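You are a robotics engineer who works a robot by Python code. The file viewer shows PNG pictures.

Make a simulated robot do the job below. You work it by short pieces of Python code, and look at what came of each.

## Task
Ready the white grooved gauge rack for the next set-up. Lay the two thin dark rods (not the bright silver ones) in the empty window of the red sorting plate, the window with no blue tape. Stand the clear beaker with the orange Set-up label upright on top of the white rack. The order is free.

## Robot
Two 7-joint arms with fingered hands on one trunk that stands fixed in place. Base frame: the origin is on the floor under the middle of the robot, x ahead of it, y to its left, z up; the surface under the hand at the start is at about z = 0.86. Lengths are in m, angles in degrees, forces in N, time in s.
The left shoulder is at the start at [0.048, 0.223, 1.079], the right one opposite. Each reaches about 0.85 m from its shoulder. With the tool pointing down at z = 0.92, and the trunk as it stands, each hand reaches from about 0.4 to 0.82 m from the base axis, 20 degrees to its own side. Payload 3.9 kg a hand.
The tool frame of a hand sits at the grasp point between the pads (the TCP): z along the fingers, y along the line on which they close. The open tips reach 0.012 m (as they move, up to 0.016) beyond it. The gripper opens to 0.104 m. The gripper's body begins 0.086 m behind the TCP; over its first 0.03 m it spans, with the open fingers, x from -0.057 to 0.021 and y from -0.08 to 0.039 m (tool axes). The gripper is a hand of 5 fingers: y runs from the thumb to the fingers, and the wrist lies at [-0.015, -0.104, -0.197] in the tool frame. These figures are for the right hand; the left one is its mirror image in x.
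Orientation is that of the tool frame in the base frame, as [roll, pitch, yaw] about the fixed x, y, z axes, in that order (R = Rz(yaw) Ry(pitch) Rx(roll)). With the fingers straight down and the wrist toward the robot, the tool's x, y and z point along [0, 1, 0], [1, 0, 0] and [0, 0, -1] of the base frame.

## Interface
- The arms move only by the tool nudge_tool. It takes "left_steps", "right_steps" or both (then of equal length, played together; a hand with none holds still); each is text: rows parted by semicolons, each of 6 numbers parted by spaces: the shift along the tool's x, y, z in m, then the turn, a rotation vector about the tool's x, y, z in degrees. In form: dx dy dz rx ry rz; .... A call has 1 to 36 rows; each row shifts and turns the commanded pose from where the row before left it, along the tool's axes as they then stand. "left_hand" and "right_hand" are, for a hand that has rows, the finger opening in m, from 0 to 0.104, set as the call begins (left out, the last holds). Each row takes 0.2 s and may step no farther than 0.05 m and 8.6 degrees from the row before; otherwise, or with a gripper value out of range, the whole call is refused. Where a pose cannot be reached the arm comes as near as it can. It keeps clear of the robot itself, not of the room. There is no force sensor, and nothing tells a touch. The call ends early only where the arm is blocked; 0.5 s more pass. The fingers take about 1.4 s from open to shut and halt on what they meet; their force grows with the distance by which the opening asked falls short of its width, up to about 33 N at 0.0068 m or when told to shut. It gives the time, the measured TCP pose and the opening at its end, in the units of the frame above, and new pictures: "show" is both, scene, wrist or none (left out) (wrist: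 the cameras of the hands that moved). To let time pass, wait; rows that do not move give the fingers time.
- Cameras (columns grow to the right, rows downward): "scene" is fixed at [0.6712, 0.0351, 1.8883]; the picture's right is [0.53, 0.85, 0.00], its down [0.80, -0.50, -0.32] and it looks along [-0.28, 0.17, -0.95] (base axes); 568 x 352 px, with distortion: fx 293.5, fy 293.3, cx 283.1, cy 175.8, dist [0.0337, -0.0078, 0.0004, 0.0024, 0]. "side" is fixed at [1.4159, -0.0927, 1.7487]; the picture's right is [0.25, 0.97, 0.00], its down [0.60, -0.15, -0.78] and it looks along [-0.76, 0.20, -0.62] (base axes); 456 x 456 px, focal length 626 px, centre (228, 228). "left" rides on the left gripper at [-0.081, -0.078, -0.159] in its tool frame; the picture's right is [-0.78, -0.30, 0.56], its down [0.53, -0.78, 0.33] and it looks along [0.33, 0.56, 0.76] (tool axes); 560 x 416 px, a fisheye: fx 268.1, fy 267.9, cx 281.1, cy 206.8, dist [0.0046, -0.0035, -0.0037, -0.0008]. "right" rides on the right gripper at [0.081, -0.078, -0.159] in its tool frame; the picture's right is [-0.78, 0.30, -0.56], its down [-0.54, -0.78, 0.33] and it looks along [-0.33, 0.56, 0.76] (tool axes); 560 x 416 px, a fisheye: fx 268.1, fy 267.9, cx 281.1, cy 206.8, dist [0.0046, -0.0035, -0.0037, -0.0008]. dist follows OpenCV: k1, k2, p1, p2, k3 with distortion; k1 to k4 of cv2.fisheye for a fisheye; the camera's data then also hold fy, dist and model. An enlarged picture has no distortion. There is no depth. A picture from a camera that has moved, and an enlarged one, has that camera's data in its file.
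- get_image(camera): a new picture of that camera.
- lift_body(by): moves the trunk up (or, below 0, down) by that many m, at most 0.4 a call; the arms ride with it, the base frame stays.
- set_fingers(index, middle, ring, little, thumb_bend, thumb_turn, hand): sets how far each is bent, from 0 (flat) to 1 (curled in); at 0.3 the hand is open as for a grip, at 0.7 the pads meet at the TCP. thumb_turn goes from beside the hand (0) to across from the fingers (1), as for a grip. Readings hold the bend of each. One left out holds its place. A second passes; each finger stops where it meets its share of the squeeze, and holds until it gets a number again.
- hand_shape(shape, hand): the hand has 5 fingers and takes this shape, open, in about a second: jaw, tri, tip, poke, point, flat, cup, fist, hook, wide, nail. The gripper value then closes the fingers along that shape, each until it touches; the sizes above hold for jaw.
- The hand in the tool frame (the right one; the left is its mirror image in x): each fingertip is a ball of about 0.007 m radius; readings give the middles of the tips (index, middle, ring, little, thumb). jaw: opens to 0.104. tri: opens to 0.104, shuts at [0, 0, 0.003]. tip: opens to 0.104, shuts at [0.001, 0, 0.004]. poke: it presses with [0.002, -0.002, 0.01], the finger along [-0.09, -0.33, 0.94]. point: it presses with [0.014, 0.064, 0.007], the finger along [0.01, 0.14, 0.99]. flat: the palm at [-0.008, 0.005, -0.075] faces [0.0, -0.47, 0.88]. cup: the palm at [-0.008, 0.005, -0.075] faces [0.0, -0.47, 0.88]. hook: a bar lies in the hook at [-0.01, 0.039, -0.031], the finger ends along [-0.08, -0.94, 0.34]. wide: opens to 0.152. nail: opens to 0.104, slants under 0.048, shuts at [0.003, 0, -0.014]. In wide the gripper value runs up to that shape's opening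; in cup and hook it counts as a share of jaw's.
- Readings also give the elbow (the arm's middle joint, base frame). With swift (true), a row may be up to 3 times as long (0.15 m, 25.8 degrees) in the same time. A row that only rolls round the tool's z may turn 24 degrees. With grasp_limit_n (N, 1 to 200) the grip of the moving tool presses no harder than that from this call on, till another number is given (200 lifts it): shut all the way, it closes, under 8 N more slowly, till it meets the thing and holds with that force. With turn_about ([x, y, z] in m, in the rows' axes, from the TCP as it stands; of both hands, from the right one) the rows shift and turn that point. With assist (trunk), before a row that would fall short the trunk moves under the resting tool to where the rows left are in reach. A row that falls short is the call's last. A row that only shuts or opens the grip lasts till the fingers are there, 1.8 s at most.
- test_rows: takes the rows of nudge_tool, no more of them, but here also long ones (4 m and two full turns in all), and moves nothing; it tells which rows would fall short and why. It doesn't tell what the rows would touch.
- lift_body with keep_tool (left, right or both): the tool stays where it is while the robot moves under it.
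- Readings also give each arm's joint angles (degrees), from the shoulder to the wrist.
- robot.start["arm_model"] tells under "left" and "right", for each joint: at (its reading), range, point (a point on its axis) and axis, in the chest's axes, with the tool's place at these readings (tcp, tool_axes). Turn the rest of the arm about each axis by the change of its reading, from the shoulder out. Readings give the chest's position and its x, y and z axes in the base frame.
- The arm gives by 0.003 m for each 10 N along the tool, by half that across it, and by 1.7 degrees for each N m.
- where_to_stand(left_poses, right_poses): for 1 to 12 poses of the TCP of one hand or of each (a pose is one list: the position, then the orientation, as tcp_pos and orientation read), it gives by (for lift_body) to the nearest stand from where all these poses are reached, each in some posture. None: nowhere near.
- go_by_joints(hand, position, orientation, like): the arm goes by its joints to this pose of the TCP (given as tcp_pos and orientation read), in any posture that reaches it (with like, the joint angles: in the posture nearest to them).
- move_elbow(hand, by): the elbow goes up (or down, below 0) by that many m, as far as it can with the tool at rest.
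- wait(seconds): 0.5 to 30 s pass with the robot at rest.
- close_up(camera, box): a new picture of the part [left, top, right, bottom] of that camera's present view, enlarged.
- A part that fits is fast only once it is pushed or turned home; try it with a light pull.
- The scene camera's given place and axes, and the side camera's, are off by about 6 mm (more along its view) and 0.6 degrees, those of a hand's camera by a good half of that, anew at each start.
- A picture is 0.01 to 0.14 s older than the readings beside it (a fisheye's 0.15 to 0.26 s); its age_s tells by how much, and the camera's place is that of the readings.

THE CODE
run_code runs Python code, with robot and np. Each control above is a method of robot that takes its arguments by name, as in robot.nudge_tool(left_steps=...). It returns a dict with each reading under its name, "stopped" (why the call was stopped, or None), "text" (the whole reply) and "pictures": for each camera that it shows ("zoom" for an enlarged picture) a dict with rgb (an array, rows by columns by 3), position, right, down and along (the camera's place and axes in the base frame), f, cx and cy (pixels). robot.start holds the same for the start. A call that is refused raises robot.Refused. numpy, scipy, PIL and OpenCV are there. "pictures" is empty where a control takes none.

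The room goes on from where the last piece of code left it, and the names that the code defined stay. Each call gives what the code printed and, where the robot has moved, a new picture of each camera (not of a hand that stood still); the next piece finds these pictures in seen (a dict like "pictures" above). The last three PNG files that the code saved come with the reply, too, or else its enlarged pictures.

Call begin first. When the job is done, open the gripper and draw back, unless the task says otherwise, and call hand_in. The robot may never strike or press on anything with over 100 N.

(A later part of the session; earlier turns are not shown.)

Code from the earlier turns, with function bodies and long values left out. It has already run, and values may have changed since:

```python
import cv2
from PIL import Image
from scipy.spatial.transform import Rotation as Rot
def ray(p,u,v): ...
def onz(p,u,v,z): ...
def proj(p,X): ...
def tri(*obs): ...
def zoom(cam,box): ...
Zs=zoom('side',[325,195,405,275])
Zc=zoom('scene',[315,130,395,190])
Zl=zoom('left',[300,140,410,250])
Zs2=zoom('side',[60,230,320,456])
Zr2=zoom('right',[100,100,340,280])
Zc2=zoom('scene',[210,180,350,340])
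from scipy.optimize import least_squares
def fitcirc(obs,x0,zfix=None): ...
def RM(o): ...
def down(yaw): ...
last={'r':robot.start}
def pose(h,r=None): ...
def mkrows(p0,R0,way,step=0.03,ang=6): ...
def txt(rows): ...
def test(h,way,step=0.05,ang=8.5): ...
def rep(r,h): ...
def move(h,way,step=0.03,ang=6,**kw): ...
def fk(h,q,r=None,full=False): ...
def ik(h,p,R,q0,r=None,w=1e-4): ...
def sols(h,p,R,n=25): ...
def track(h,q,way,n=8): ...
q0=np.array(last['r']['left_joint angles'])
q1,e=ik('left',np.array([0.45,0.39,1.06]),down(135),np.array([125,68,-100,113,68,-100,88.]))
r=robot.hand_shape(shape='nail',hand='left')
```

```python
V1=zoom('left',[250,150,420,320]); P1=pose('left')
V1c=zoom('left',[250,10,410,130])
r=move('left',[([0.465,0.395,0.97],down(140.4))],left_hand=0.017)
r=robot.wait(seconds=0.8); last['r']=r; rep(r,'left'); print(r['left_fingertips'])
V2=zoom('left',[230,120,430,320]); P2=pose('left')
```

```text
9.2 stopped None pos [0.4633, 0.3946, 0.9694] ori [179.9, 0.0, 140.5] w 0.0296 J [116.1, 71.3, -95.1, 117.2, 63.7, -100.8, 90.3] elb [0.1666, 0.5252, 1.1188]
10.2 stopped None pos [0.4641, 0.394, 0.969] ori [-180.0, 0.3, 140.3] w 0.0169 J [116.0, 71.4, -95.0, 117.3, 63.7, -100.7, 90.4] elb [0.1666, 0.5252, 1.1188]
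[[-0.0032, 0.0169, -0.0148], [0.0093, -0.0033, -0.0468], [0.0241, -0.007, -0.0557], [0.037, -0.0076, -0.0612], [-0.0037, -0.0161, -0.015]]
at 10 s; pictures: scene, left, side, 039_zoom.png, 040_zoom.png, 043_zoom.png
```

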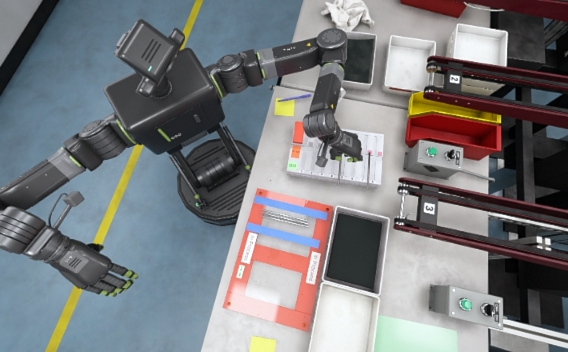

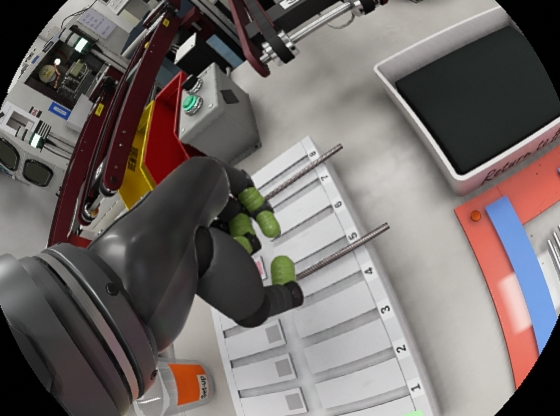

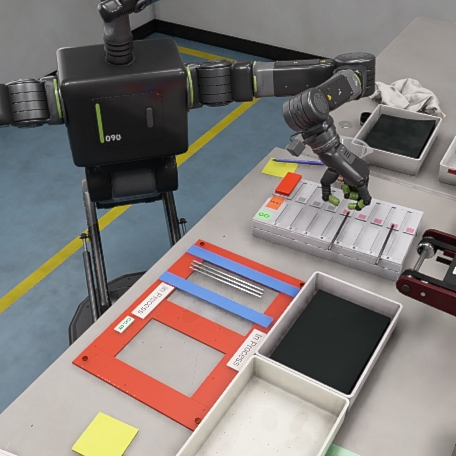

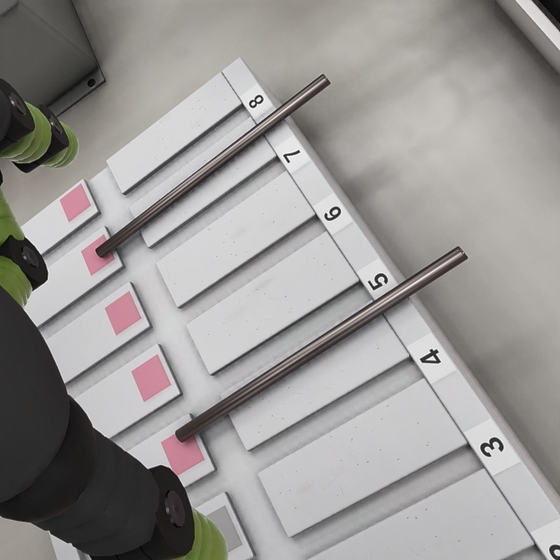

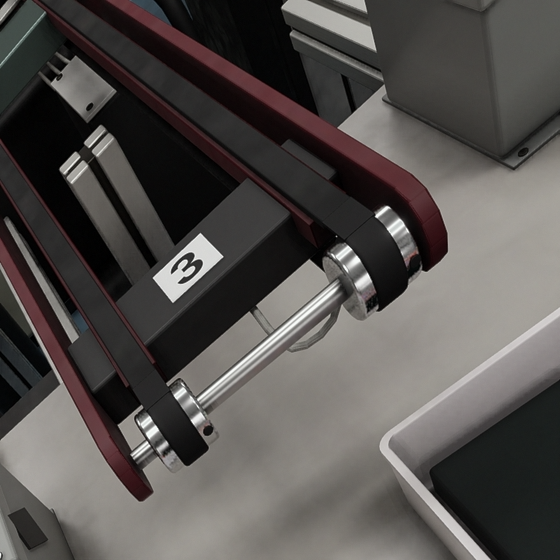

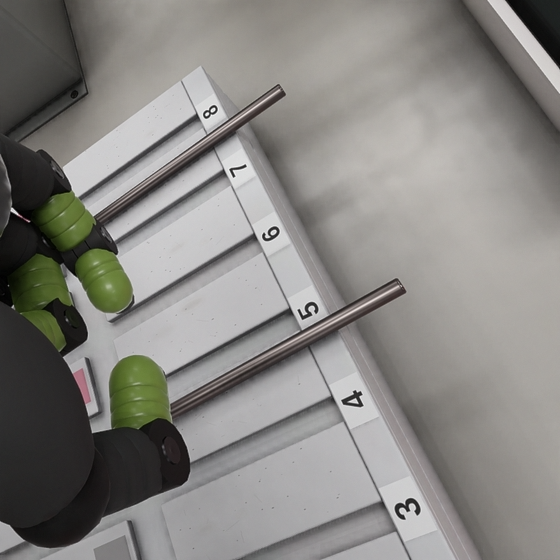

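```python
OBS=[]
def add(cam,p,d):
    for n,(u,v) in d.items(): OBS.append((cam,p,n,u,v))
add('side',Zs,{'Af':(135,99),'An':(22,310),'Bf':(388,171),'Bn':(292,394),'5':(73,271),'6':(166,300),'7':(262,328),'8':(358,359),'p6':(213,122),'p7':(301,148)})
add('scene',Zc,{'Af':(206,110),'An':(190,323),'Bf':(369,133),'Bn':(359,346),'5':(209,275),'6':(268,284),'7':(328,293),'8':(387,302),'p6':(255,113),'p7':(313,122),'4':(149,267),'3':(91,258)})
add('left',Zl,{'Af':(377,487),'An':(458,73),'Bf':(87,434),'Bn':(176,80),'5':(411,167),'6':(305,164),'7':(208,162),'8':(122,160),'p6':(279,478),'p7':(175,460),'4':(533,170)})
add('left',V1,{'Af':(180,436),'An':(463,253),'Bf':(100,253),'Bn':(326,79),'5':(378,281),'6':(333,214),'7':(292,156),'8':(256,101),'4':(430,357),'3':(492,446),'p6':(151,378),'p7':(122,313)})
add('left',V2,{'An':(402,285),'Bn':(282,90),'5':(308,310),'6':(271,234),'7':(238,170),'8':(210,111),'4':(353,399),'3':(408,508)})
for n,a,b,c in [('w1',(161,213),(225,177),(383,326)),('w2',(291,276),(332,206),(338,186)),('w4',(95,282),(205,254),(463,312)),('s1',(249,84),(241,29),(152,418)),('s2',(424,156),(389,64),(85,141)),('s3',(241,395),(336,318),(430,160)),('s4',(44,285),(172,272),(495,335))]:
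    add('side',Zs2,{n:a});add('scene',Zc2,{n:b});add('right',Zr2,{n:c})
add('scene',Zc2,{'w3':(317,286)});add('right',Zr2,{'w3':(417,188)})
CAL={c:np.zeros(6) for c in ('side','scene','left','right')}
def cor(cam,p,e=None):
    e=CAL[cam] if e is None else e
    M=np.array([p['right'],p['down'],p['along']],float).T
    M2=M@Rot.from_rotvec(e[3:]).as_matrix()
    q=dict(p);q['position']=np.array(p['position'])+M@e[:3];q['right'],q['down'],q['along']=M2.T
    return q
FIX=[]
def BA():
    global PT
    names=sorted({o[2] for o in OBS if sum(x[2]==o[2] for x in OBS)>1});cams=list(CAL)
    X0=[tri(*[(o[1],o[3],o[4]) for o in OBS if o[2]==n])[0] for n in names]
    def res(x):
        E={c:x[6*i:6*i+6] for i,c in enumerate(cams)};X=x[24:].reshape(-1,3);out=[]
        for c,p,n,u,v in OBS:
            if n in names: out+=list((proj(cor(c,p,E[c]),X[names.index(n)])[0]-[u,v])/max(1.5,p['f']*0.0012))
        for c,p,Xk,u,v,sg in FIX: out+=list((proj(cor(c,p,E[c]),Xk)[0]-[u,v])/sg)
        for c in cams:
            k=1 if c in('side','scene') else 0.55
            out+=list(E[c][:3]/(0.005*k))+list(E[c][3:]/(np.radians(0.45)*k))
        return np.array(out)
    s=least_squares(res,np.r_[np.zeros(24),np.ravel(X0)],x_scale=0.005)
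    for i,c in enumerate(cams): CAL[c]=s.x[6*i:6*i+6];print(c,CAL[c][:3],np.degrees(CAL[c][3:]))
    PT={n:s.x[24+3*i:27+3*i] for i,n in enumerate(names)}
    print('rms',np.sqrt(np.mean(s.fun**2)),np.abs(s.fun).max())
    for n in names: print(n,PT[n])
BA()
p,R=P2
tips=np.array(r['left_fingertips'])[[0,4]]
print(proj(V2,p+R.apply(tips)),proj(cor('left',V2),p+R.apply(tips)))
```

```text
side [-0.0005  0.0006 -0.0001] [-0.2231 -0.2166  0.0009]
scene [-0.0016  0.0009  0.0012] [-0.1774 -0.3614  0.3079]
left [ 0.0006  0.0017 -0.003 ] [-0.1459 -0.0193 -0.0214]
right [0.0003 0.0006 0.0012] [-0.0824  0.023   0.0345]
rms 0.3236625852121588 1.4486935905996081
3 [0.4526 0.3213 0.9089]
4 [0.4757 0.3482 0.9081]
5 [0.499  0.3749 0.9083]
6 [0.5224 0.4013 0.908 ]
7 [0.5455 0.4281 0.9079]
8 [0.5693 0.4547 0.9079]
Af [0.4109 0.4356 0.9109]
An [0.5176 0.3469 0.9106]
Bf [0.4766 0.511  0.9108]
Bn [0.583  0.4223 0.9107]
p6 [0.4288 0.4601 0.9091]
p7 [0.4522 0.4874 0.9087]
s1 [0.3858 0.1074 0.8683]
s2 [0.5612 0.2763 0.8674]
s3 [0.8217 0.0051 0.8683]
s4 [ 0.6459 -0.1629  0.8695]
w1 [ 0.5718 -0.0313  0.8641]
w2 [0.6931 0.0843 0.8647]
w3 [0.773  0.0038 0.8614]
w4 [ 0.6501 -0.1125  0.8645]
[[105.3077 290.0637]
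 [139.9529 390.5018]] [[104.0117 282.0068]
 [137.8361 379.9091]]
at 10 s; pictures: none, as the robot has not moved
```

```python
cA=(PT['Af']+PT['An'])/2; dA=PT['An']-PT['Af']; yawA=np.degrees(np.arctan2(dA[1],dA[0]))+180; print(cA,yawA)
RA=down(yawA)
tA=cA-RA.apply([-0.0035,0.0004,0]); print(tA)
def tipsW(h='left',r=None):
    r=r or last['r'];p,R=pose(h,r);return p+R.apply(np.array(r[h+'_fingertips']))
r=move('left',[([tA[0],tA[1],0.914],RA)],step=0.012)
r=robot.wait(seconds=0.5); last['r']=r; rep(r,'left'); print(tipsW()[[0,4]])
V3=zoom('left',[230,170,400,340]); P3=pose('left')
def show(cam,p,pts,name,lines=()):
    im=np.ascontiguousarray(p['rgb']).copy();q=cor(cam,p)
    for u,v in proj(q,pts): cv2.drawMarker(im,(int(round(u)),int(round(v))),(255,0,0),cv2.MARKER_CROSS,9,1)
    for a,b in lines:
        uv=proj(q,[a,b]);cv2.line(im,tuple(int(round(x)) for x in uv[0]),tuple(int(round(x)) for x in uv[1]),(0,255,255),1)
    Image.fromarray(im).save(name)
show('left',V3,np.vstack([tipsW()[[0,4]],cA,PT['An'],PT['5'],PT['4']]),'a.png')
Z=zoom('side',[315,185,391,261])
show('side',Z,np.vstack([tipsW()[[0,4]],cA,PT['An'],PT['5'],PT['4']]),'b.png')
```

```text
[0.4642 0.3913 0.9107] 140.27600106351176
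[0.4613 0.3932 0.9107]
11.6 stopped None pos [0.4618, 0.3928, 0.915] ori [-179.9, -0.4, 140.3] w 0.017 J [109.3, 72.3, -97.5, 119.4, 58.4, -95.9, 94.6] elb [0.164, 0.5273, 1.1028]
12.1 stopped None pos [0.4618, 0.3928, 0.9153] ori [-179.9, -0.4, 140.3] w 0.017 J [109.4, 72.4, -97.5, 119.5, 58.4, -95.9, 94.6] elb [0.164, 0.5273, 1.1028]
[[0.4746 0.4038 0.9283]
 [0.4545 0.378  0.9303]]
at 12 s; pictures: scene, left, side, a.png, b.png
```

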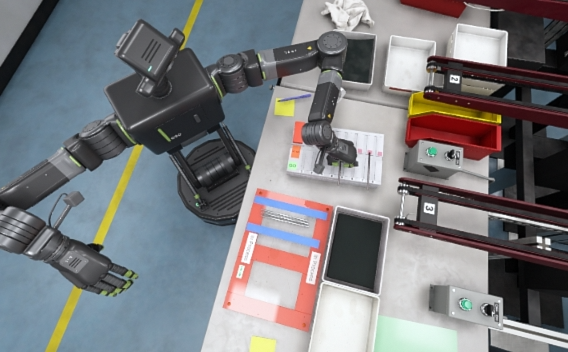

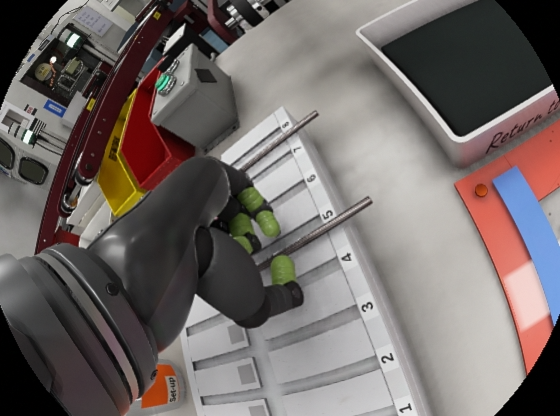

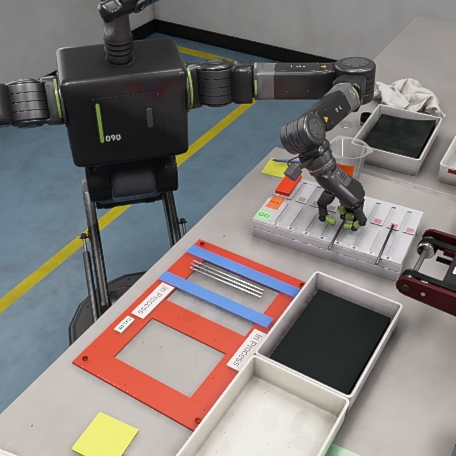

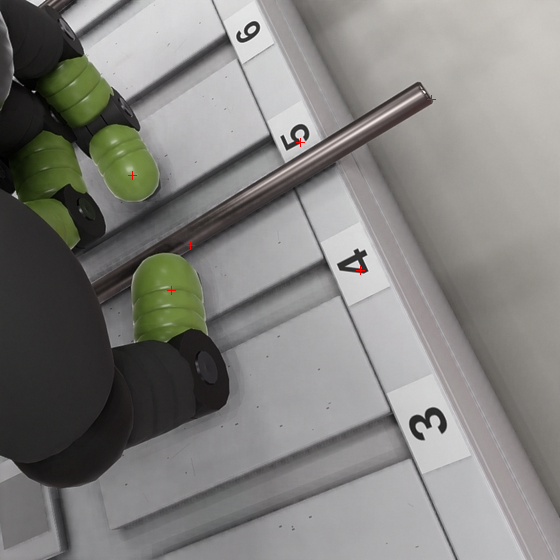

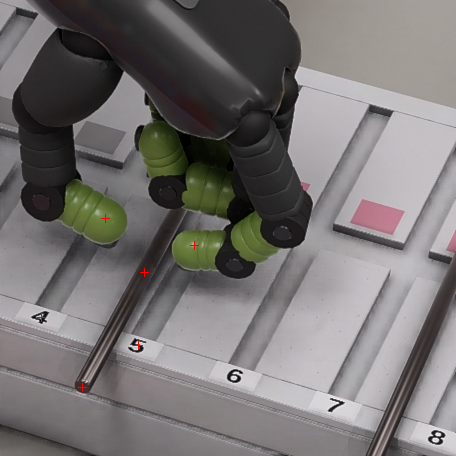

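```python
add('left',V3,{'An':(426,93),'5':(295,136),'6':(248,32),'4':(354,262),'3':(429,423)})
add('side',Z,{'An':(83,386),'5':(137,346),'6':(234,376),'7':(336,405),'8':(437,437),'4':(41,317)})
T=tipsW()[[0,4]]
FIX+= [('left',V3,T[0],131,174,5),('left',V3,T[1],167,287,5),('side',Z,T[0],193,250,5),('side',Z,T[1],105,222,5)]
BA()
cA=(PT['Af']+PT['An'])/2; dA=PT['An']-PT['Af']; yawA=np.degrees(np.arctan2(dA[1],dA[0]))+180; print(cA,yawA)
show('left',V3,np.vstack([tipsW()[[0,4]],cA,PT['An'],PT['5'],PT['4']]),'a.png')
print(RA.inv().apply(T-cA))
```

```text
side [-0.     -0.0003  0.0017] [-0.1963 -0.2212  0.0213]
scene [-0.001   0.0003  0.0024] [-0.1983 -0.3592  0.3572]
left [ 0.0017  0.0031 -0.0033] [ 0.2609 -0.237  -0.2215]
right [ 0.0005 -0.0001  0.001 ] [-0.0452  0.0364  0.0634]
rms 0.5091014568704627 2.0123508097197678
3 [0.4539 0.3208 0.9132]
4 [0.4767 0.3479 0.9109]
5 [0.4997 0.3744 0.911 ]
6 [0.5229 0.4006 0.911 ]
7 [0.5459 0.4273 0.9104]
8 [0.5697 0.4539 0.9105]
Af [0.412  0.4349 0.9128]
An [0.518  0.3465 0.9135]
Bf [0.4774 0.5099 0.9131]
Bn [0.5833 0.4215 0.9133]
p6 [0.4299 0.4593 0.9112]
p7 [0.4531 0.4864 0.9109]
s1 [0.3863 0.1078 0.8706]
s2 [0.5612 0.2762 0.8695]
s3 [0.8209 0.0057 0.8704]
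s4 [ 0.6455 -0.1618  0.8716]
w1 [ 0.5716 -0.0305  0.8663]
w2 [0.6927 0.0847 0.8669]
w3 [0.7724 0.0044 0.8636]
w4 [ 0.6497 -0.1115  0.8666]
[0.465  0.3907 0.9132] 140.1799249187098
[[ 0.001   0.0162 -0.0151]
 [-0.     -0.0165 -0.0171]]
at 12 s; pictures: a.png
```

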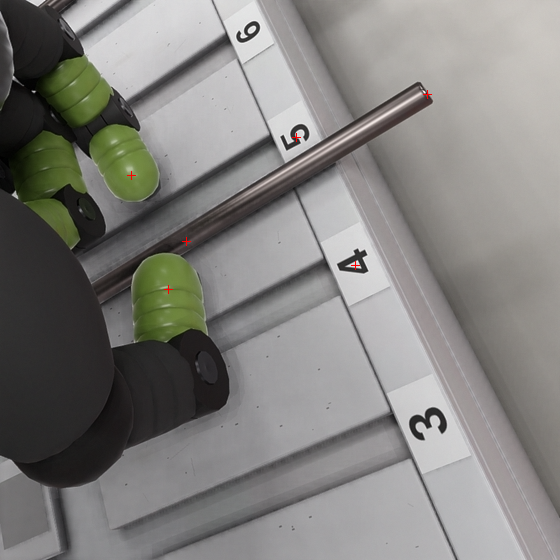

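```python
def dz(d,h='left',**kw):
    p,R=pose(h); s=R.inv().apply([0,0,d])
    r=robot.nudge_tool(**{h+'_steps':txt([np.r_[s,0,0,0],np.zeros(6),np.zeros(6)])},**kw); last['r']=r
    print(r['stopped'],r[h+'_tcp_pos'],r[h+'_orientation'],r[h+'_width'],r[h+'_fingertips'][0],r[h+'_fingertips'][4],r[h+'_bend']); return r
for d in (-0.006,-0.002,-0.002,-0.002): r=dz(d)
V4=zoom('left',[240,190,350,300]); Z=zoom('side',[315,185,391,261])
```

```text
None [0.4597, 0.3926, 0.9083] [-180.0, -0.4, 140.3] 0.017 [-0.0027, 0.0166, -0.013] [-0.0037, -0.0161, -0.015] [0.73, 0.93, 0.95, 0.96, 0.5, 1.0]
None [0.4602, 0.393, 0.9072] [-179.9, -0.4, 140.3] 0.017 [-0.0027, 0.0166, -0.013] [-0.0037, -0.0161, -0.015] [0.73, 0.93, 0.95, 0.96, 0.5, 1.0]
None [0.4621, 0.3925, 0.905] [-179.9, -0.4, 140.3] 0.017 [-0.0027, 0.0166, -0.013] [-0.0037, -0.0161, -0.015] [0.73, 0.93, 0.95, 0.96, 0.5, 1.0]
None [0.4598, 0.3932, 0.9027] [-180.0, -0.4, 140.3] 0.0167 [-0.0032, 0.0165, -0.0138] [-0.0037, -0.0161, -0.015] [0.73, 0.93, 0.95, 0.96, 0.5, 1.0]
at 15 s; pictures: scene, left, side, 054_zoom.png, 055_zoom.png
```

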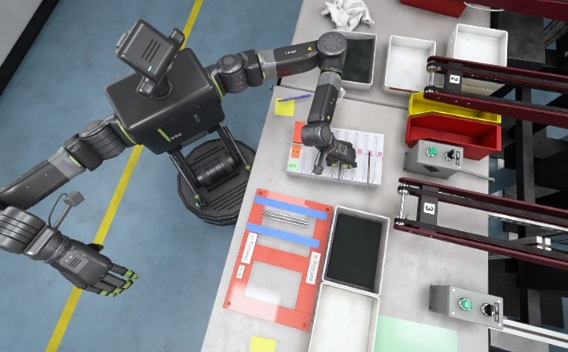

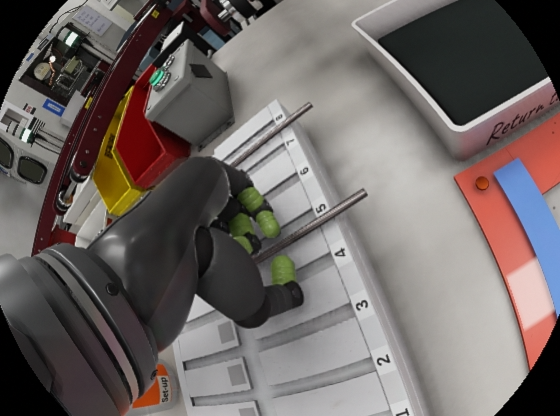

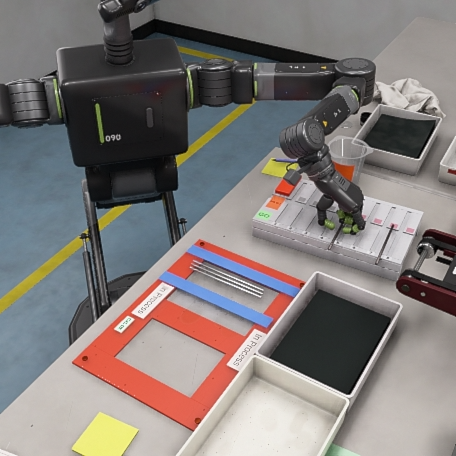

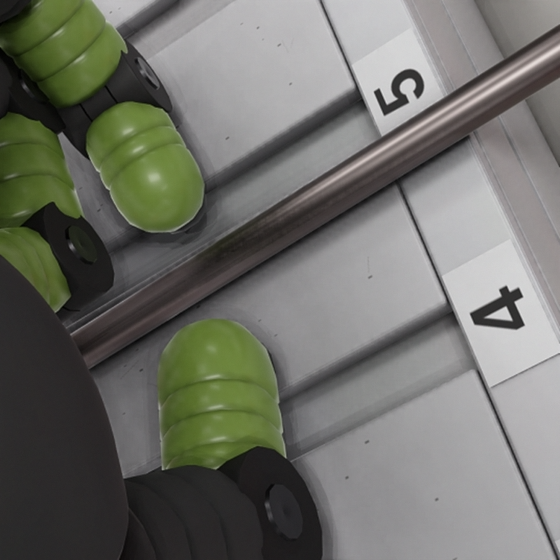

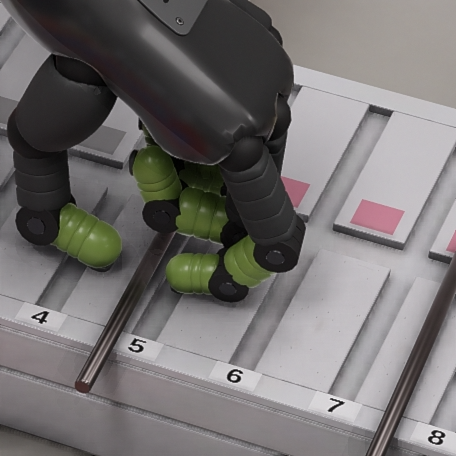

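```python
r=dz(-0.001)
r=robot.nudge_tool(left_steps='0 0 0 0 0 0',left_hand=0.0,grasp_limit_n=5); last['r']=r; rep(r,'left'); print(r['left_fingertips'])
r=robot.wait(seconds=0.6); last['r']=r; rep(r,'left'); print(r['left_fingertips'])
V4=zoom('left',[240,190,350,300]); Z=zoom('side',[315,185,391,261])
```

```text
None [0.4601, 0.3933, 0.9022] [-180.0, -0.4, 140.3] 0.0176 [-0.0032, 0.0165, -0.0138] [-0.0037, -0.0161, -0.015] [0.73, 0.93, 0.95, 0.96, 0.5, 1.0]
17.5 stopped None pos [0.4605, 0.3933, 0.9027] ori [-180.0, -0.4, 140.3] w 0.0051 J [107.8, 72.6, -98.1, 119.8, 57.0, -94.7, 95.7] elb [0.1621, 0.5337, 1.099]
[[-0.003, 0.0106, -0.0144], [0.0087, -0.0041, -0.0487], [0.0247, -0.007, -0.0567], [0.0363, -0.0081, -0.0632], [-0.0026, -0.0064, -0.0162]]
18.1 stopped None pos [0.4604, 0.3934, 0.9026] ori [-179.9, -0.4, 140.3] w 0.0048 J [107.7, 72.6, -98.1, 119.8, 57.0, -94.7, 95.7] elb [0.1621, 0.5337, 1.099]
[[-0.003, 0.0106, -0.0144], [0.0088, -0.0037, -0.0544], [0.0244, -0.0069, -0.0621], [0.0359, -0.0067, -0.0683], [-0.0026, -0.0064, -0.0162]]
at 18 s; pictures: scene, left, side, 060_zoom.png, 061_zoom.png
```

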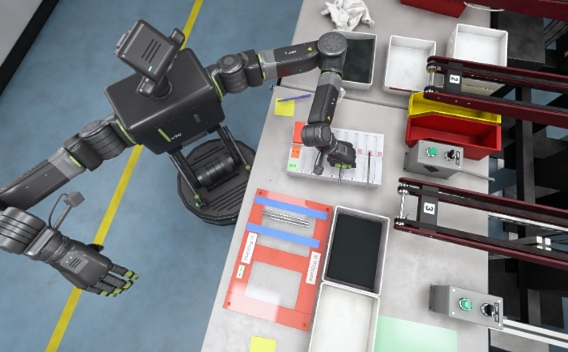

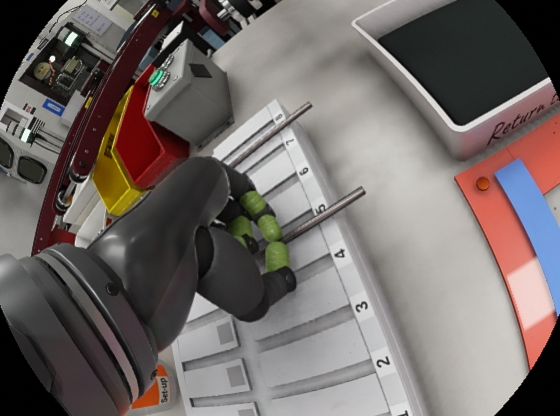

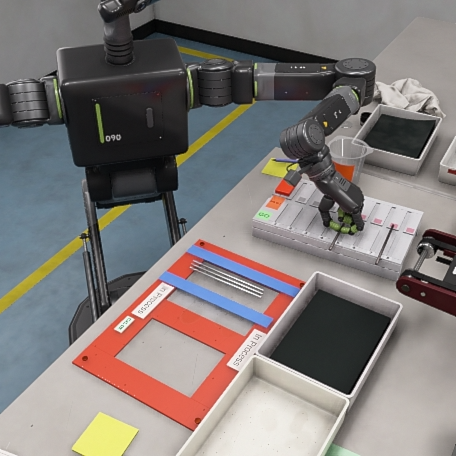

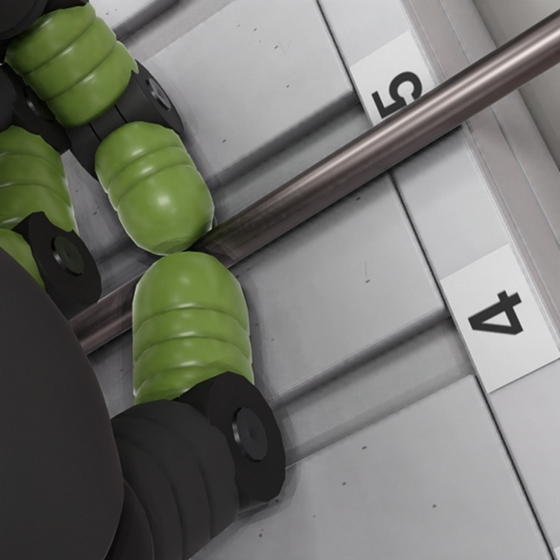

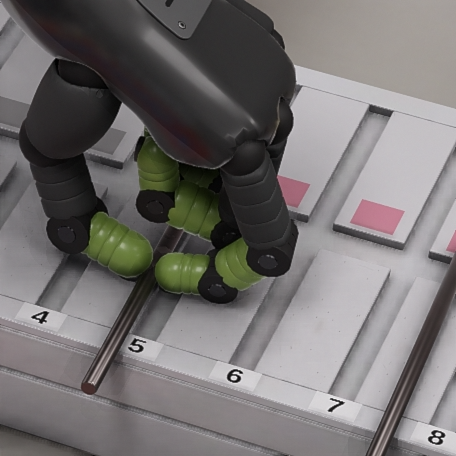

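```python
p,R=pose('left')
r=move('left',[(p+[0,0,0.016],None)],step=0.0055)
print(r['left_fingertips'])
V5=zoom('left',[230,160,400,330]); Z=zoom('side',[315,185,391,261])
```

```text
19.1 stopped None pos [0.4616, 0.3938, 0.9179] ori [-179.9, -0.4, 140.3] w 0.0041 J [112.4, 72.2, -100.6, 119.4, 59.2, -95.4, 94.9] elb [0.1629, 0.5286, 1.1075]
[[-0.0034, 0.0105, -0.0137], [0.0095, -0.0029, -0.0573], [0.0249, -0.0051, -0.0642], [0.036, -0.0059, -0.0693], [-0.0026, -0.0064, -0.0162]]
at 19 s; pictures: scene, left, side, 064_zoom.png, 065_zoom.png
```

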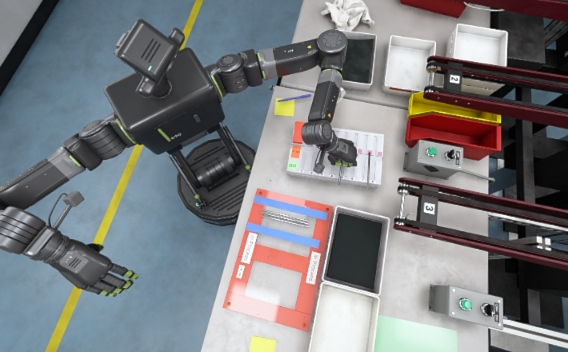

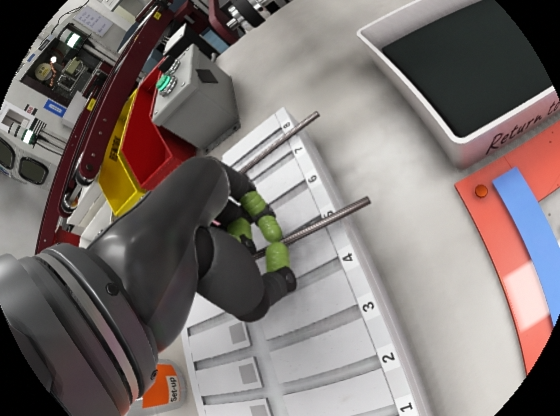

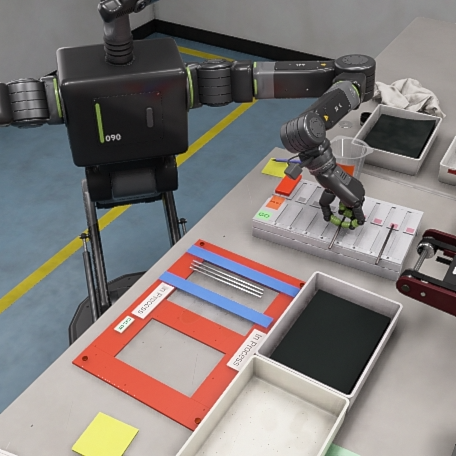

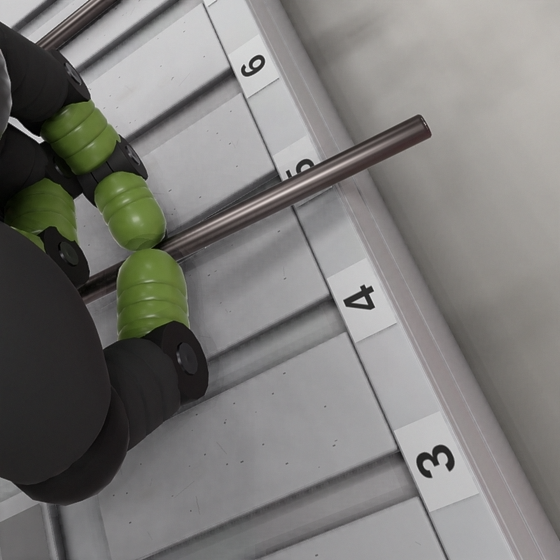

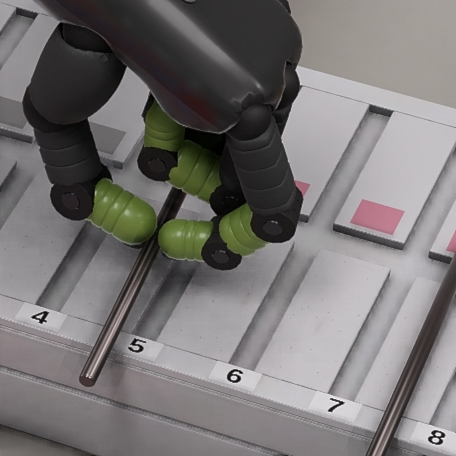

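```python
def ctri(*obs): return tri(*[(cor(c,p),u,v) for c,p,u,v in obs])
E,_=ctri(('left',V5,425,126),('side',Z,88,381)); print(E,_)
p,R=pose('left'); print(R.inv().apply(E-p))
r=robot.wait(seconds=2); last['r']=r; rep(r,'left'); print(r['left_fingertips'])
V5b=zoom('left',[230,160,400,330]); Zb=zoom('side',[315,185,391,261]); Zcb=zoom('scene',[310,125,385,190])
```

```text
[0.5175 0.3477 0.9145] [0.0008, 0.0008]
[-0.0725  0.0003  0.0029]
21.1 stopped None pos [0.4611, 0.3936, 0.9177] ori [-179.9, -0.4, 140.3] w 0.0041 J [112.4, 72.3, -100.6, 119.6, 59.1, -95.4, 94.9] elb [0.1638, 0.5304, 1.1066]
[[-0.0034, 0.0105, -0.0137], [0.0095, -0.0029, -0.0573], [0.0249, -0.0051, -0.0642], [0.036, -0.0059, -0.0693], [-0.0026, -0.0064, -0.0162]]
at 21 s; pictures: scene, side, 068_zoom.png, 069_zoom.png, 070_zoom.png
```

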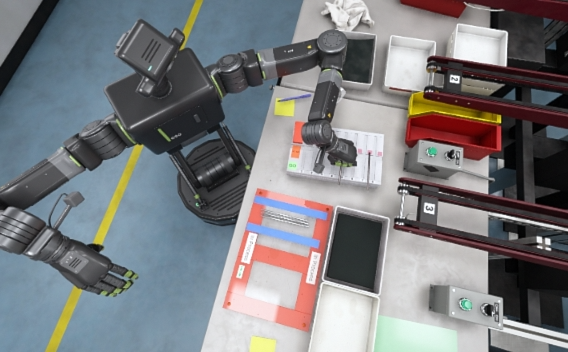

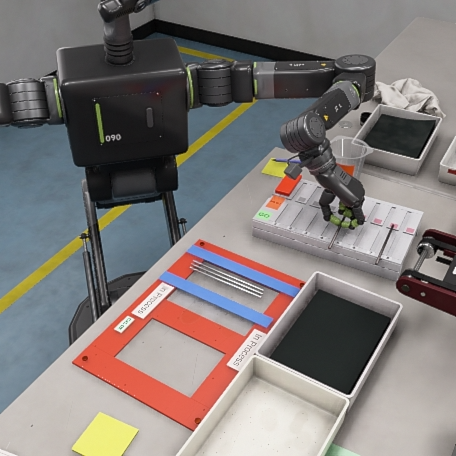

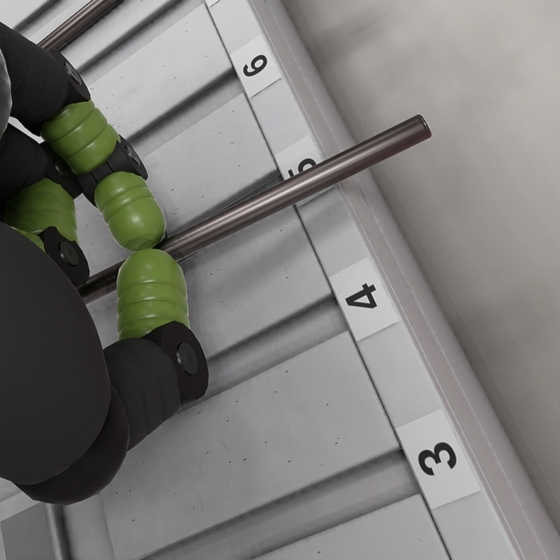

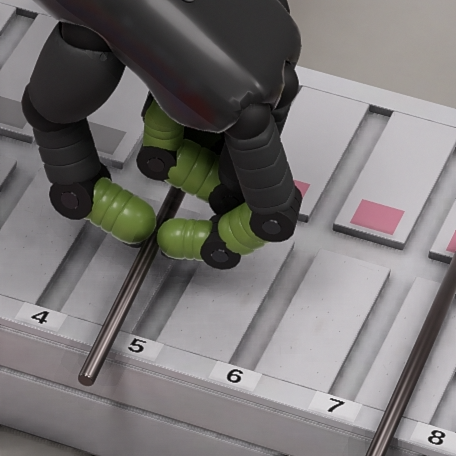

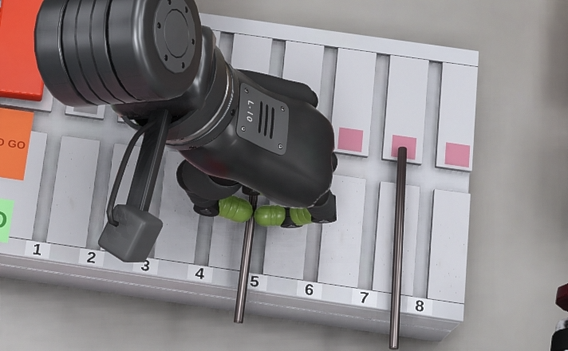

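```python
p,R=pose('left')
r=move('left',[(p+[0,0,0.03],None)],step=0.006)
print(r['left_fingertips'])
V6=zoom('left',[230,160,400,330]); Z=zoom('side',[315,175,391,251])
```

```text
22.8 stopped None pos [0.4613, 0.3937, 0.9481] ori [-179.9, -0.4, 140.3] w 0.0041 J [115.0, 71.7, -97.7, 118.3, 62.2, -98.8, 92.2] elb [0.1632, 0.5315, 1.1158]
[[-0.0034, 0.0105, -0.0137], [0.0095, -0.0029, -0.0573], [0.0249, -0.0051, -0.0642], [0.036, -0.0059, -0.0693], [-0.0026, -0.0064, -0.0162]]
at 23 s; pictures: scene, left, side, 073_zoom.png, 074_zoom.png
```

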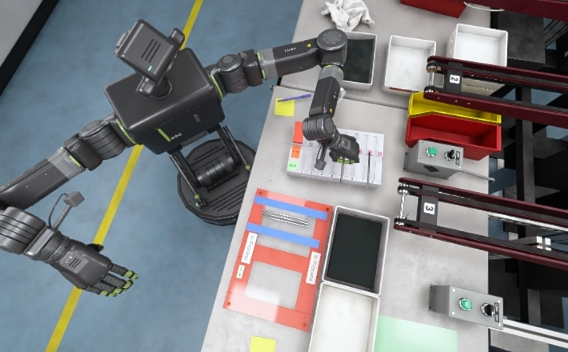

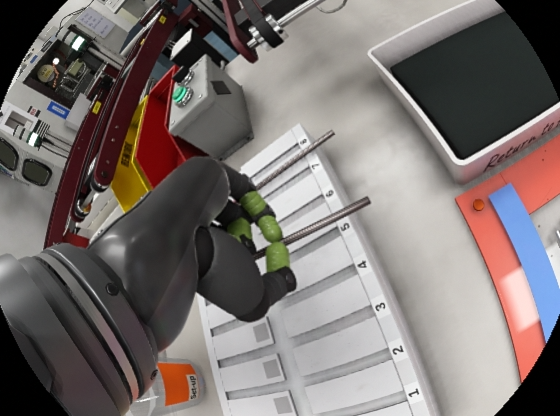

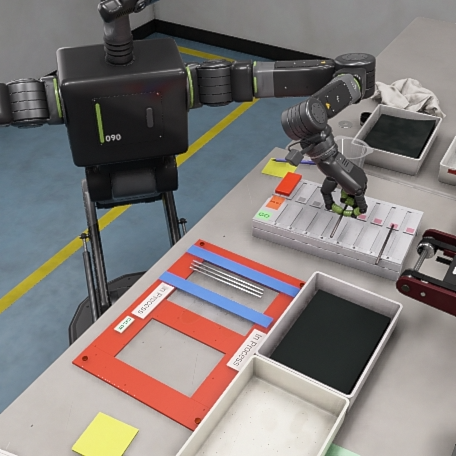

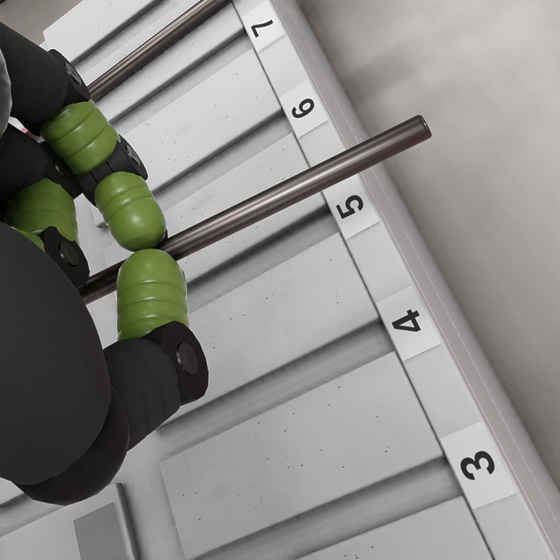

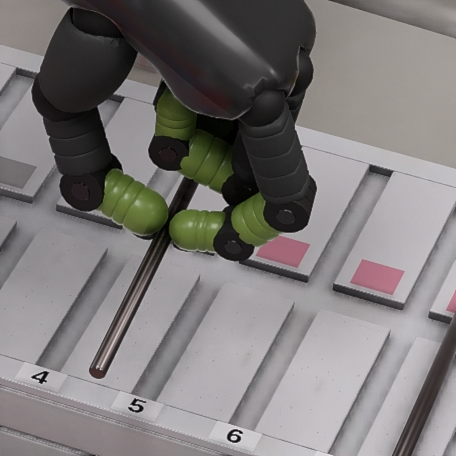

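```python
def smooth(h,p1,R1,n,about=None,**kw):
    p0,R0=pose(h);p1=np.array(p1,float);R1=R0 if R1 is None else R1;rv=(R0.inv()*R1).as_rotvec()
    s=np.linspace(0,1,n+1);s=(1-np.cos(np.pi*s))/2;rows=[]
    for a,b in zip(s[:-1],s[1:]):
        Ri=R0*Rot.from_rotvec(rv*a);rows.append(np.r_[Ri.inv().apply((p1-p0)*(b-a)),np.degrees(rv*(b-a))])
    t=robot.test_rows(**{h+'_steps':txt(rows)})['text']
    if 'every row is in reach' not in t: print(t); return None
    r=robot.nudge_tool(**{h+'_steps':txt(rows)},**kw);last['r']=r;rep(r,h)
    if r['stopped']: print(r['text'])
    return r
Wc=np.mean([PT[k] for k in('w1','w2','w3','w4')],0);print(Wc)
RW=down(43.6); uy=RW.apply([0,1,0]); ux=RW.apply([1,0,0])
g=Wc-0.02*uy
p,R=pose('left')
r=smooth('left',p+[0,0,0.02],None,4)
r=smooth('left',[g[0],g[1],0.965],RW,34)
print(r['left_fingertips'])
V7=zoom('left',[220,150,420,350]); Z7=zoom('side',[90,270,260,440]); R7=zoom('right',[130,0,270,140])
```

```text
[ 0.6716 -0.0132  0.8658]
23.9 stopped None pos [0.4609, 0.3929, 0.9686] ori [-179.9, -0.4, 140.3] w 0.0041 J [116.6, 71.2, -95.9, 117.6, 64.0, -101.0, 90.7] elb [0.1624, 0.5245, 1.1189]
31.6 stopped None pos [0.6603, 0.002, 0.9661] ori [179.9, 0.1, 43.9] w 0.001 J [103.8, 14.0, -83.9, 57.7, 92.4, -62.4, -2.2] elb [0.3698, 0.283, 1.1143]
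[[-0.0039, 0.0081, -0.0137], [0.0095, -0.0029, -0.0573], [0.0249, -0.0051, -0.0642], [0.036, -0.0059, -0.0693], [-0.0018, -0.0041, -0.017]]
at 32 s; pictures: scene, left, side, 080_zoom.png, 081_zoom.png, 082_zoom.png
```

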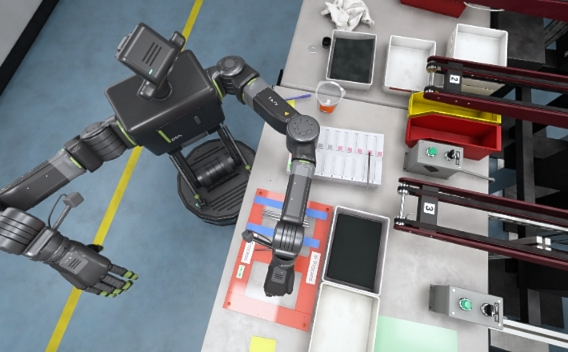

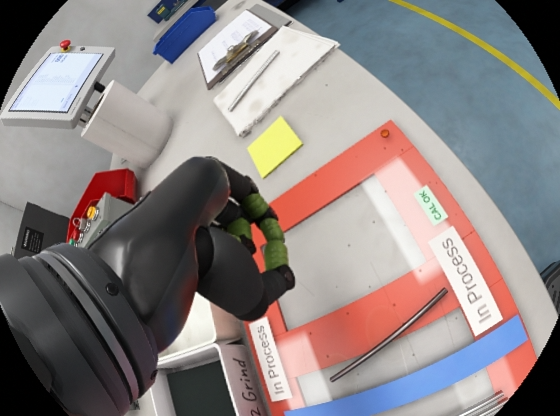

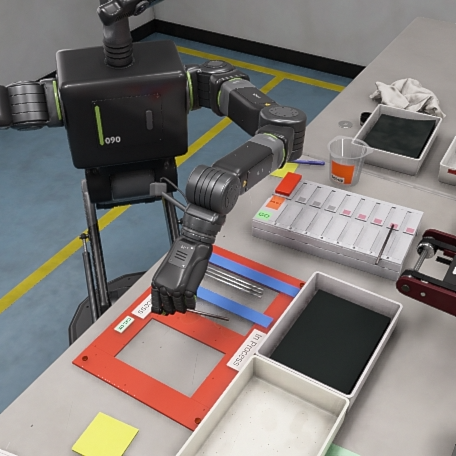

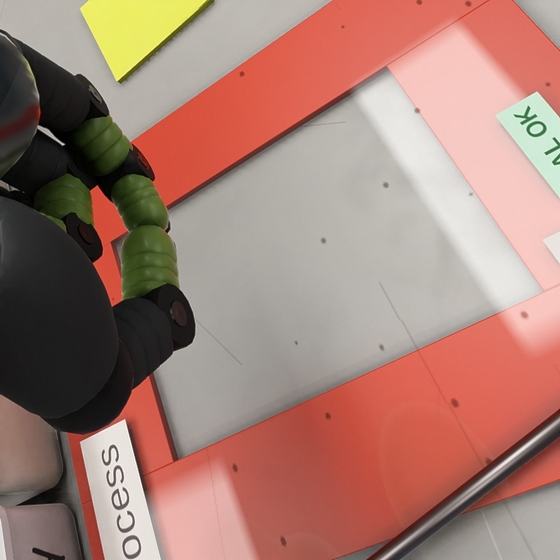

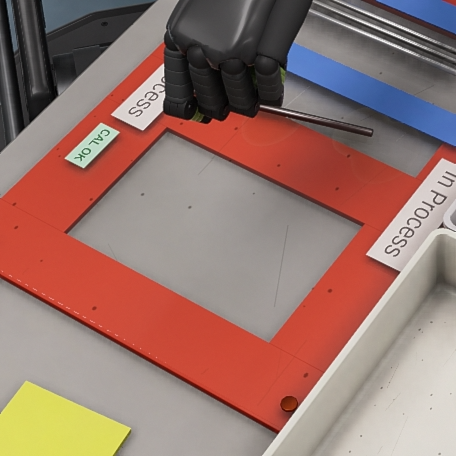

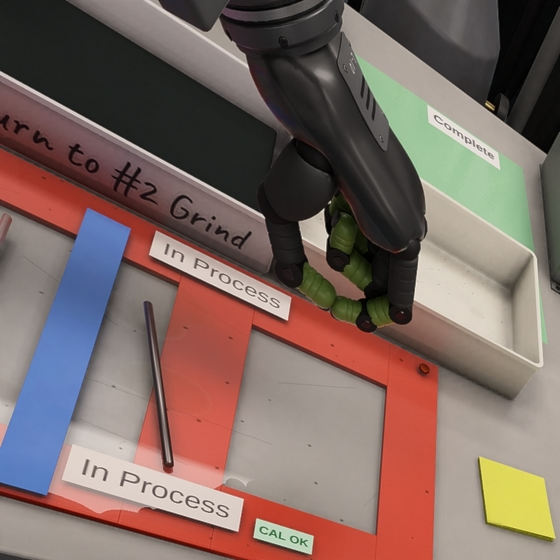

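```python
r=robot.wait(seconds=1); last['r']=r
uv=proj(cor('right',seen['right'] if 'right' in seen else robot.get_image(camera='right')['pictures']['right']),tipsW()[[0,4]]);print(uv)
c=uv.mean(0)
N1=zoom('right',[c[0]-28,c[1]-28,c[0]+28,c[1]+28])
V8=zoom('left',[300,250,520,416])
Z8=zoom('side',[170,240,290,360])
```

```text
[[202.0094  55.3442]
 [196.7414  51.346 ]]
at 33 s; pictures: scene, side, 085_zoom.png, 086_zoom.png, 087_zoom.png
```

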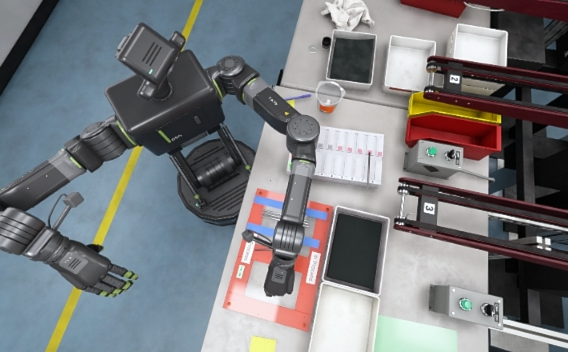

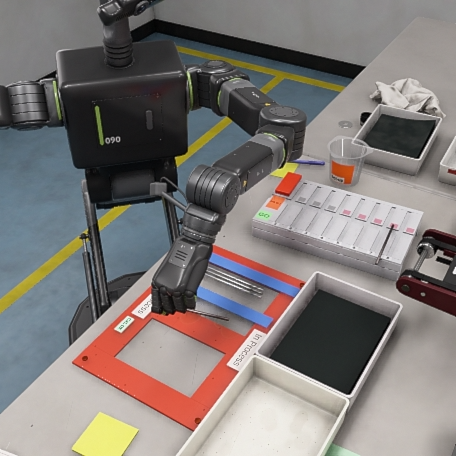

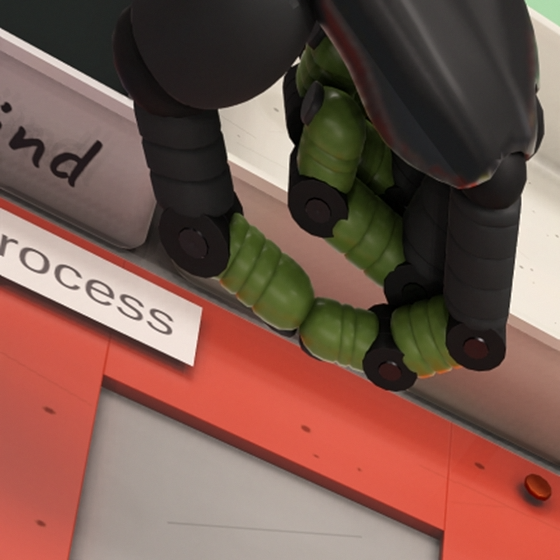

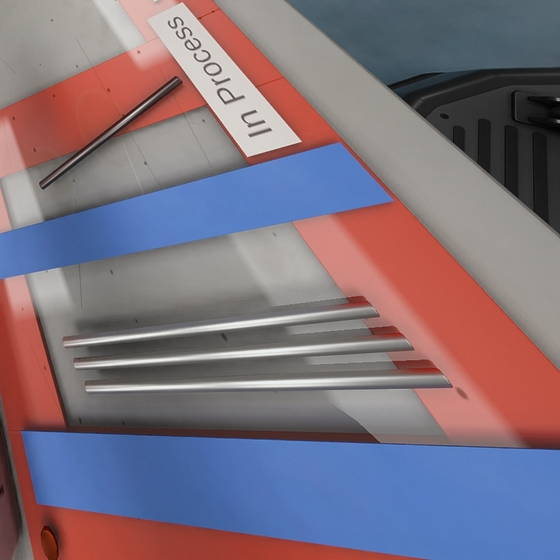

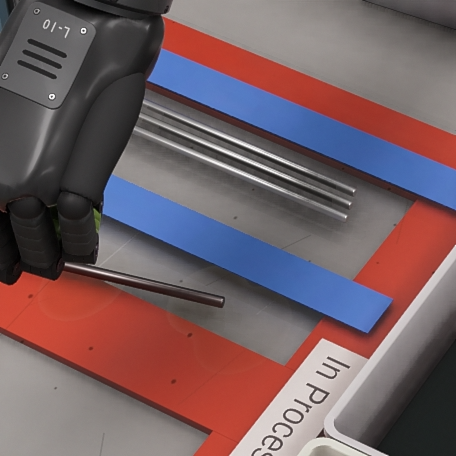

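```python
add('left',V8,{'Cf':(43,186),'Cn':(179,80)})
add('right',R7,{'Cf':(147,304),'Cn':(169,468),'w2':(252,324),'w3':(387,386),'w4':(377,535),'s3':(424,369)})
add('side',Z8,{'Cf':(223,302)})
add('side',Z7,{'Cf':(373,132),'w1':(167,127),'w2':(366,224),'w3':(271,342),'w4':(65,232),'s3':(289,403)})
add('left',V7,{'w4':(386,67),'w1':(543,291)})
add('right',N1,{'w2':(104,375),'w3':(444,531),'s3':(538,487)})
T=tipsW()[[0,4]]
FIX+=[('right',N1,T[0],325,330,10),('right',N1,T[1],286,305,10)]
BA()
d=PT['Cf']-PT['Cn'];print(np.linalg.norm(d),np.degrees(np.arctan2(d[1],d[0])),(PT['Cf']+PT['Cn'])/2)
```

```text
side [-0.0006 -0.0002  0.0006] [-0.1999 -0.2105 -0.0753]
scene [-0.0011  0.0007  0.0026] [-0.1661 -0.3527  0.3705]
left [ 0.0015  0.003  -0.0042] [ 0.2623 -0.2482 -0.23  ]
right [-0.0004 -0.0004  0.0011] [-0.1375  0.0614  0.0349]
rms 0.5131464741430682 1.9649943785104824
3 [0.4538 0.3205 0.9138]
4 [0.4766 0.3477 0.9113]
5 [0.4996 0.3743 0.9115]
6 [0.5229 0.4005 0.9115]
7 [0.5459 0.4273 0.9109]
8 [0.5697 0.4538 0.911 ]
Af [0.4118 0.4348 0.9132]
An [0.518  0.3463 0.914 ]
Bf [0.4773 0.5099 0.9136]
Bn [0.5833 0.4214 0.9138]
Cf [0.6187 0.1086 0.8722]
Cn [ 0.5463 -0.0093  0.8687]
p6 [0.4297 0.4592 0.9116]
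p7 [0.453  0.4864 0.9114]
s1 [0.3858 0.108  0.8699]
s2 [0.5607 0.2763 0.8689]
s3 [0.8205 0.0063 0.8708]
s4 [ 0.6453 -0.1621  0.8703]
w1 [ 0.5714 -0.0303  0.8655]
w2 [0.692  0.0854 0.8653]
w3 [0.7708 0.0043 0.8655]
w4 [ 0.6498 -0.1118  0.8658]
0.13833095982246874 58.467461123437175 [0.5825 0.0496 0.8705]
at 33 s; pictures: none, as the robot has not moved
```

```python
for uv in [(181,277),(135,455)]: 
    X=onz(cor('right',R7),*uv,0.8655); print(X, (X-PT['w1'])@-uy)
cC=(PT['Cf']+PT['Cn'])/2; print((cC-PT['w1'])@-uy)
RC=down(58.5); tC=cC-RC.apply([-0.003,0.001,0])
r=robot.nudge_tool(left_steps='0 0 0 0 0 0',left_hand=0.018); last['r']=r; rep(r,'left')
r=smooth('left',[tC[0],tC[1],0.93],RC,10)
r=smooth('left',[tC[0],tC[1],0.872],RC,8)
r=robot.wait(seconds=0.5); last['r']=r; rep(r,'left'); print(r['left_fingertips'],tipsW()[[0,4]])
def zr(half=28,X=None):
    p=robot.get_image(camera='right')['pictures']['right']
    c=proj(cor('right',p),tipsW()[[0,4]] if X is None else X).mean(0)
    return zoom('right',[c[0]-half,max(0,c[1]-half),c[0]+half,max(0,c[1]-half)+2*half])
V9=zoom('left',[230,160,400,330]); R9=zr(40)
show('left',V9,np.vstack([tipsW()[[0,4]],cC,PT['Cn']]),'a.png')
show('right',R9,np.vstack([tipsW()[[0,4]],cC,PT['Cn'],PT['Cf']]),'b.png')
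```

```text
[0.665  0.1333 0.8655] 0.053873897483474154
[0.5354 0.0079 0.8655] 0.05246161549696622
0.05022482870962866
33.9 stopped None pos [0.6603, 0.002, 0.9662] ori [179.9, 0.1, 43.9] w 0.0166 J [103.8, 14.0, -83.9, 57.8, 92.4, -62.4, -2.2] elb [0.3698, 0.283, 1.1143]
36.2 stopped None pos [0.5821, 0.0548, 0.9279] ori [179.8, -0.4, 58.1] w 0.0166 J [104.8, 31.6, -91.4, 92.7, 76.0, -60.1, 34.3] elb [0.3378, 0.3782, 1.1116]
38.2 stopped None pos [0.5838, 0.0514, 0.874] ori [-180.0, 0.2, 58.6] w 0.0166 J [99.6, 31.1, -94.3, 92.4, 70.5, -55.3, 37.2] elb [0.3377, 0.3741, 1.0904]
38.7 stopped None pos [0.5838, 0.0514, 0.8739] ori [-180.0, 0.2, 58.6] w 0.0166 J [99.6, 31.1, -94.3, 92.4, 70.5, -55.3, 37.2] elb [0.3377, 0.3741, 1.0904]
[[-0.0027, 0.016, -0.0124], [0.0084, -0.0041, -0.0482], [0.0259, -0.007, -0.0557], [0.0358, -0.0081, -0.0621], [-0.0029, -0.0176, -0.0148]] [[0.5961 0.0408 0.8863]
 [0.5673 0.0581 0.8887]]
at 39 s; pictures: scene, left, side, a.png, b.png
```

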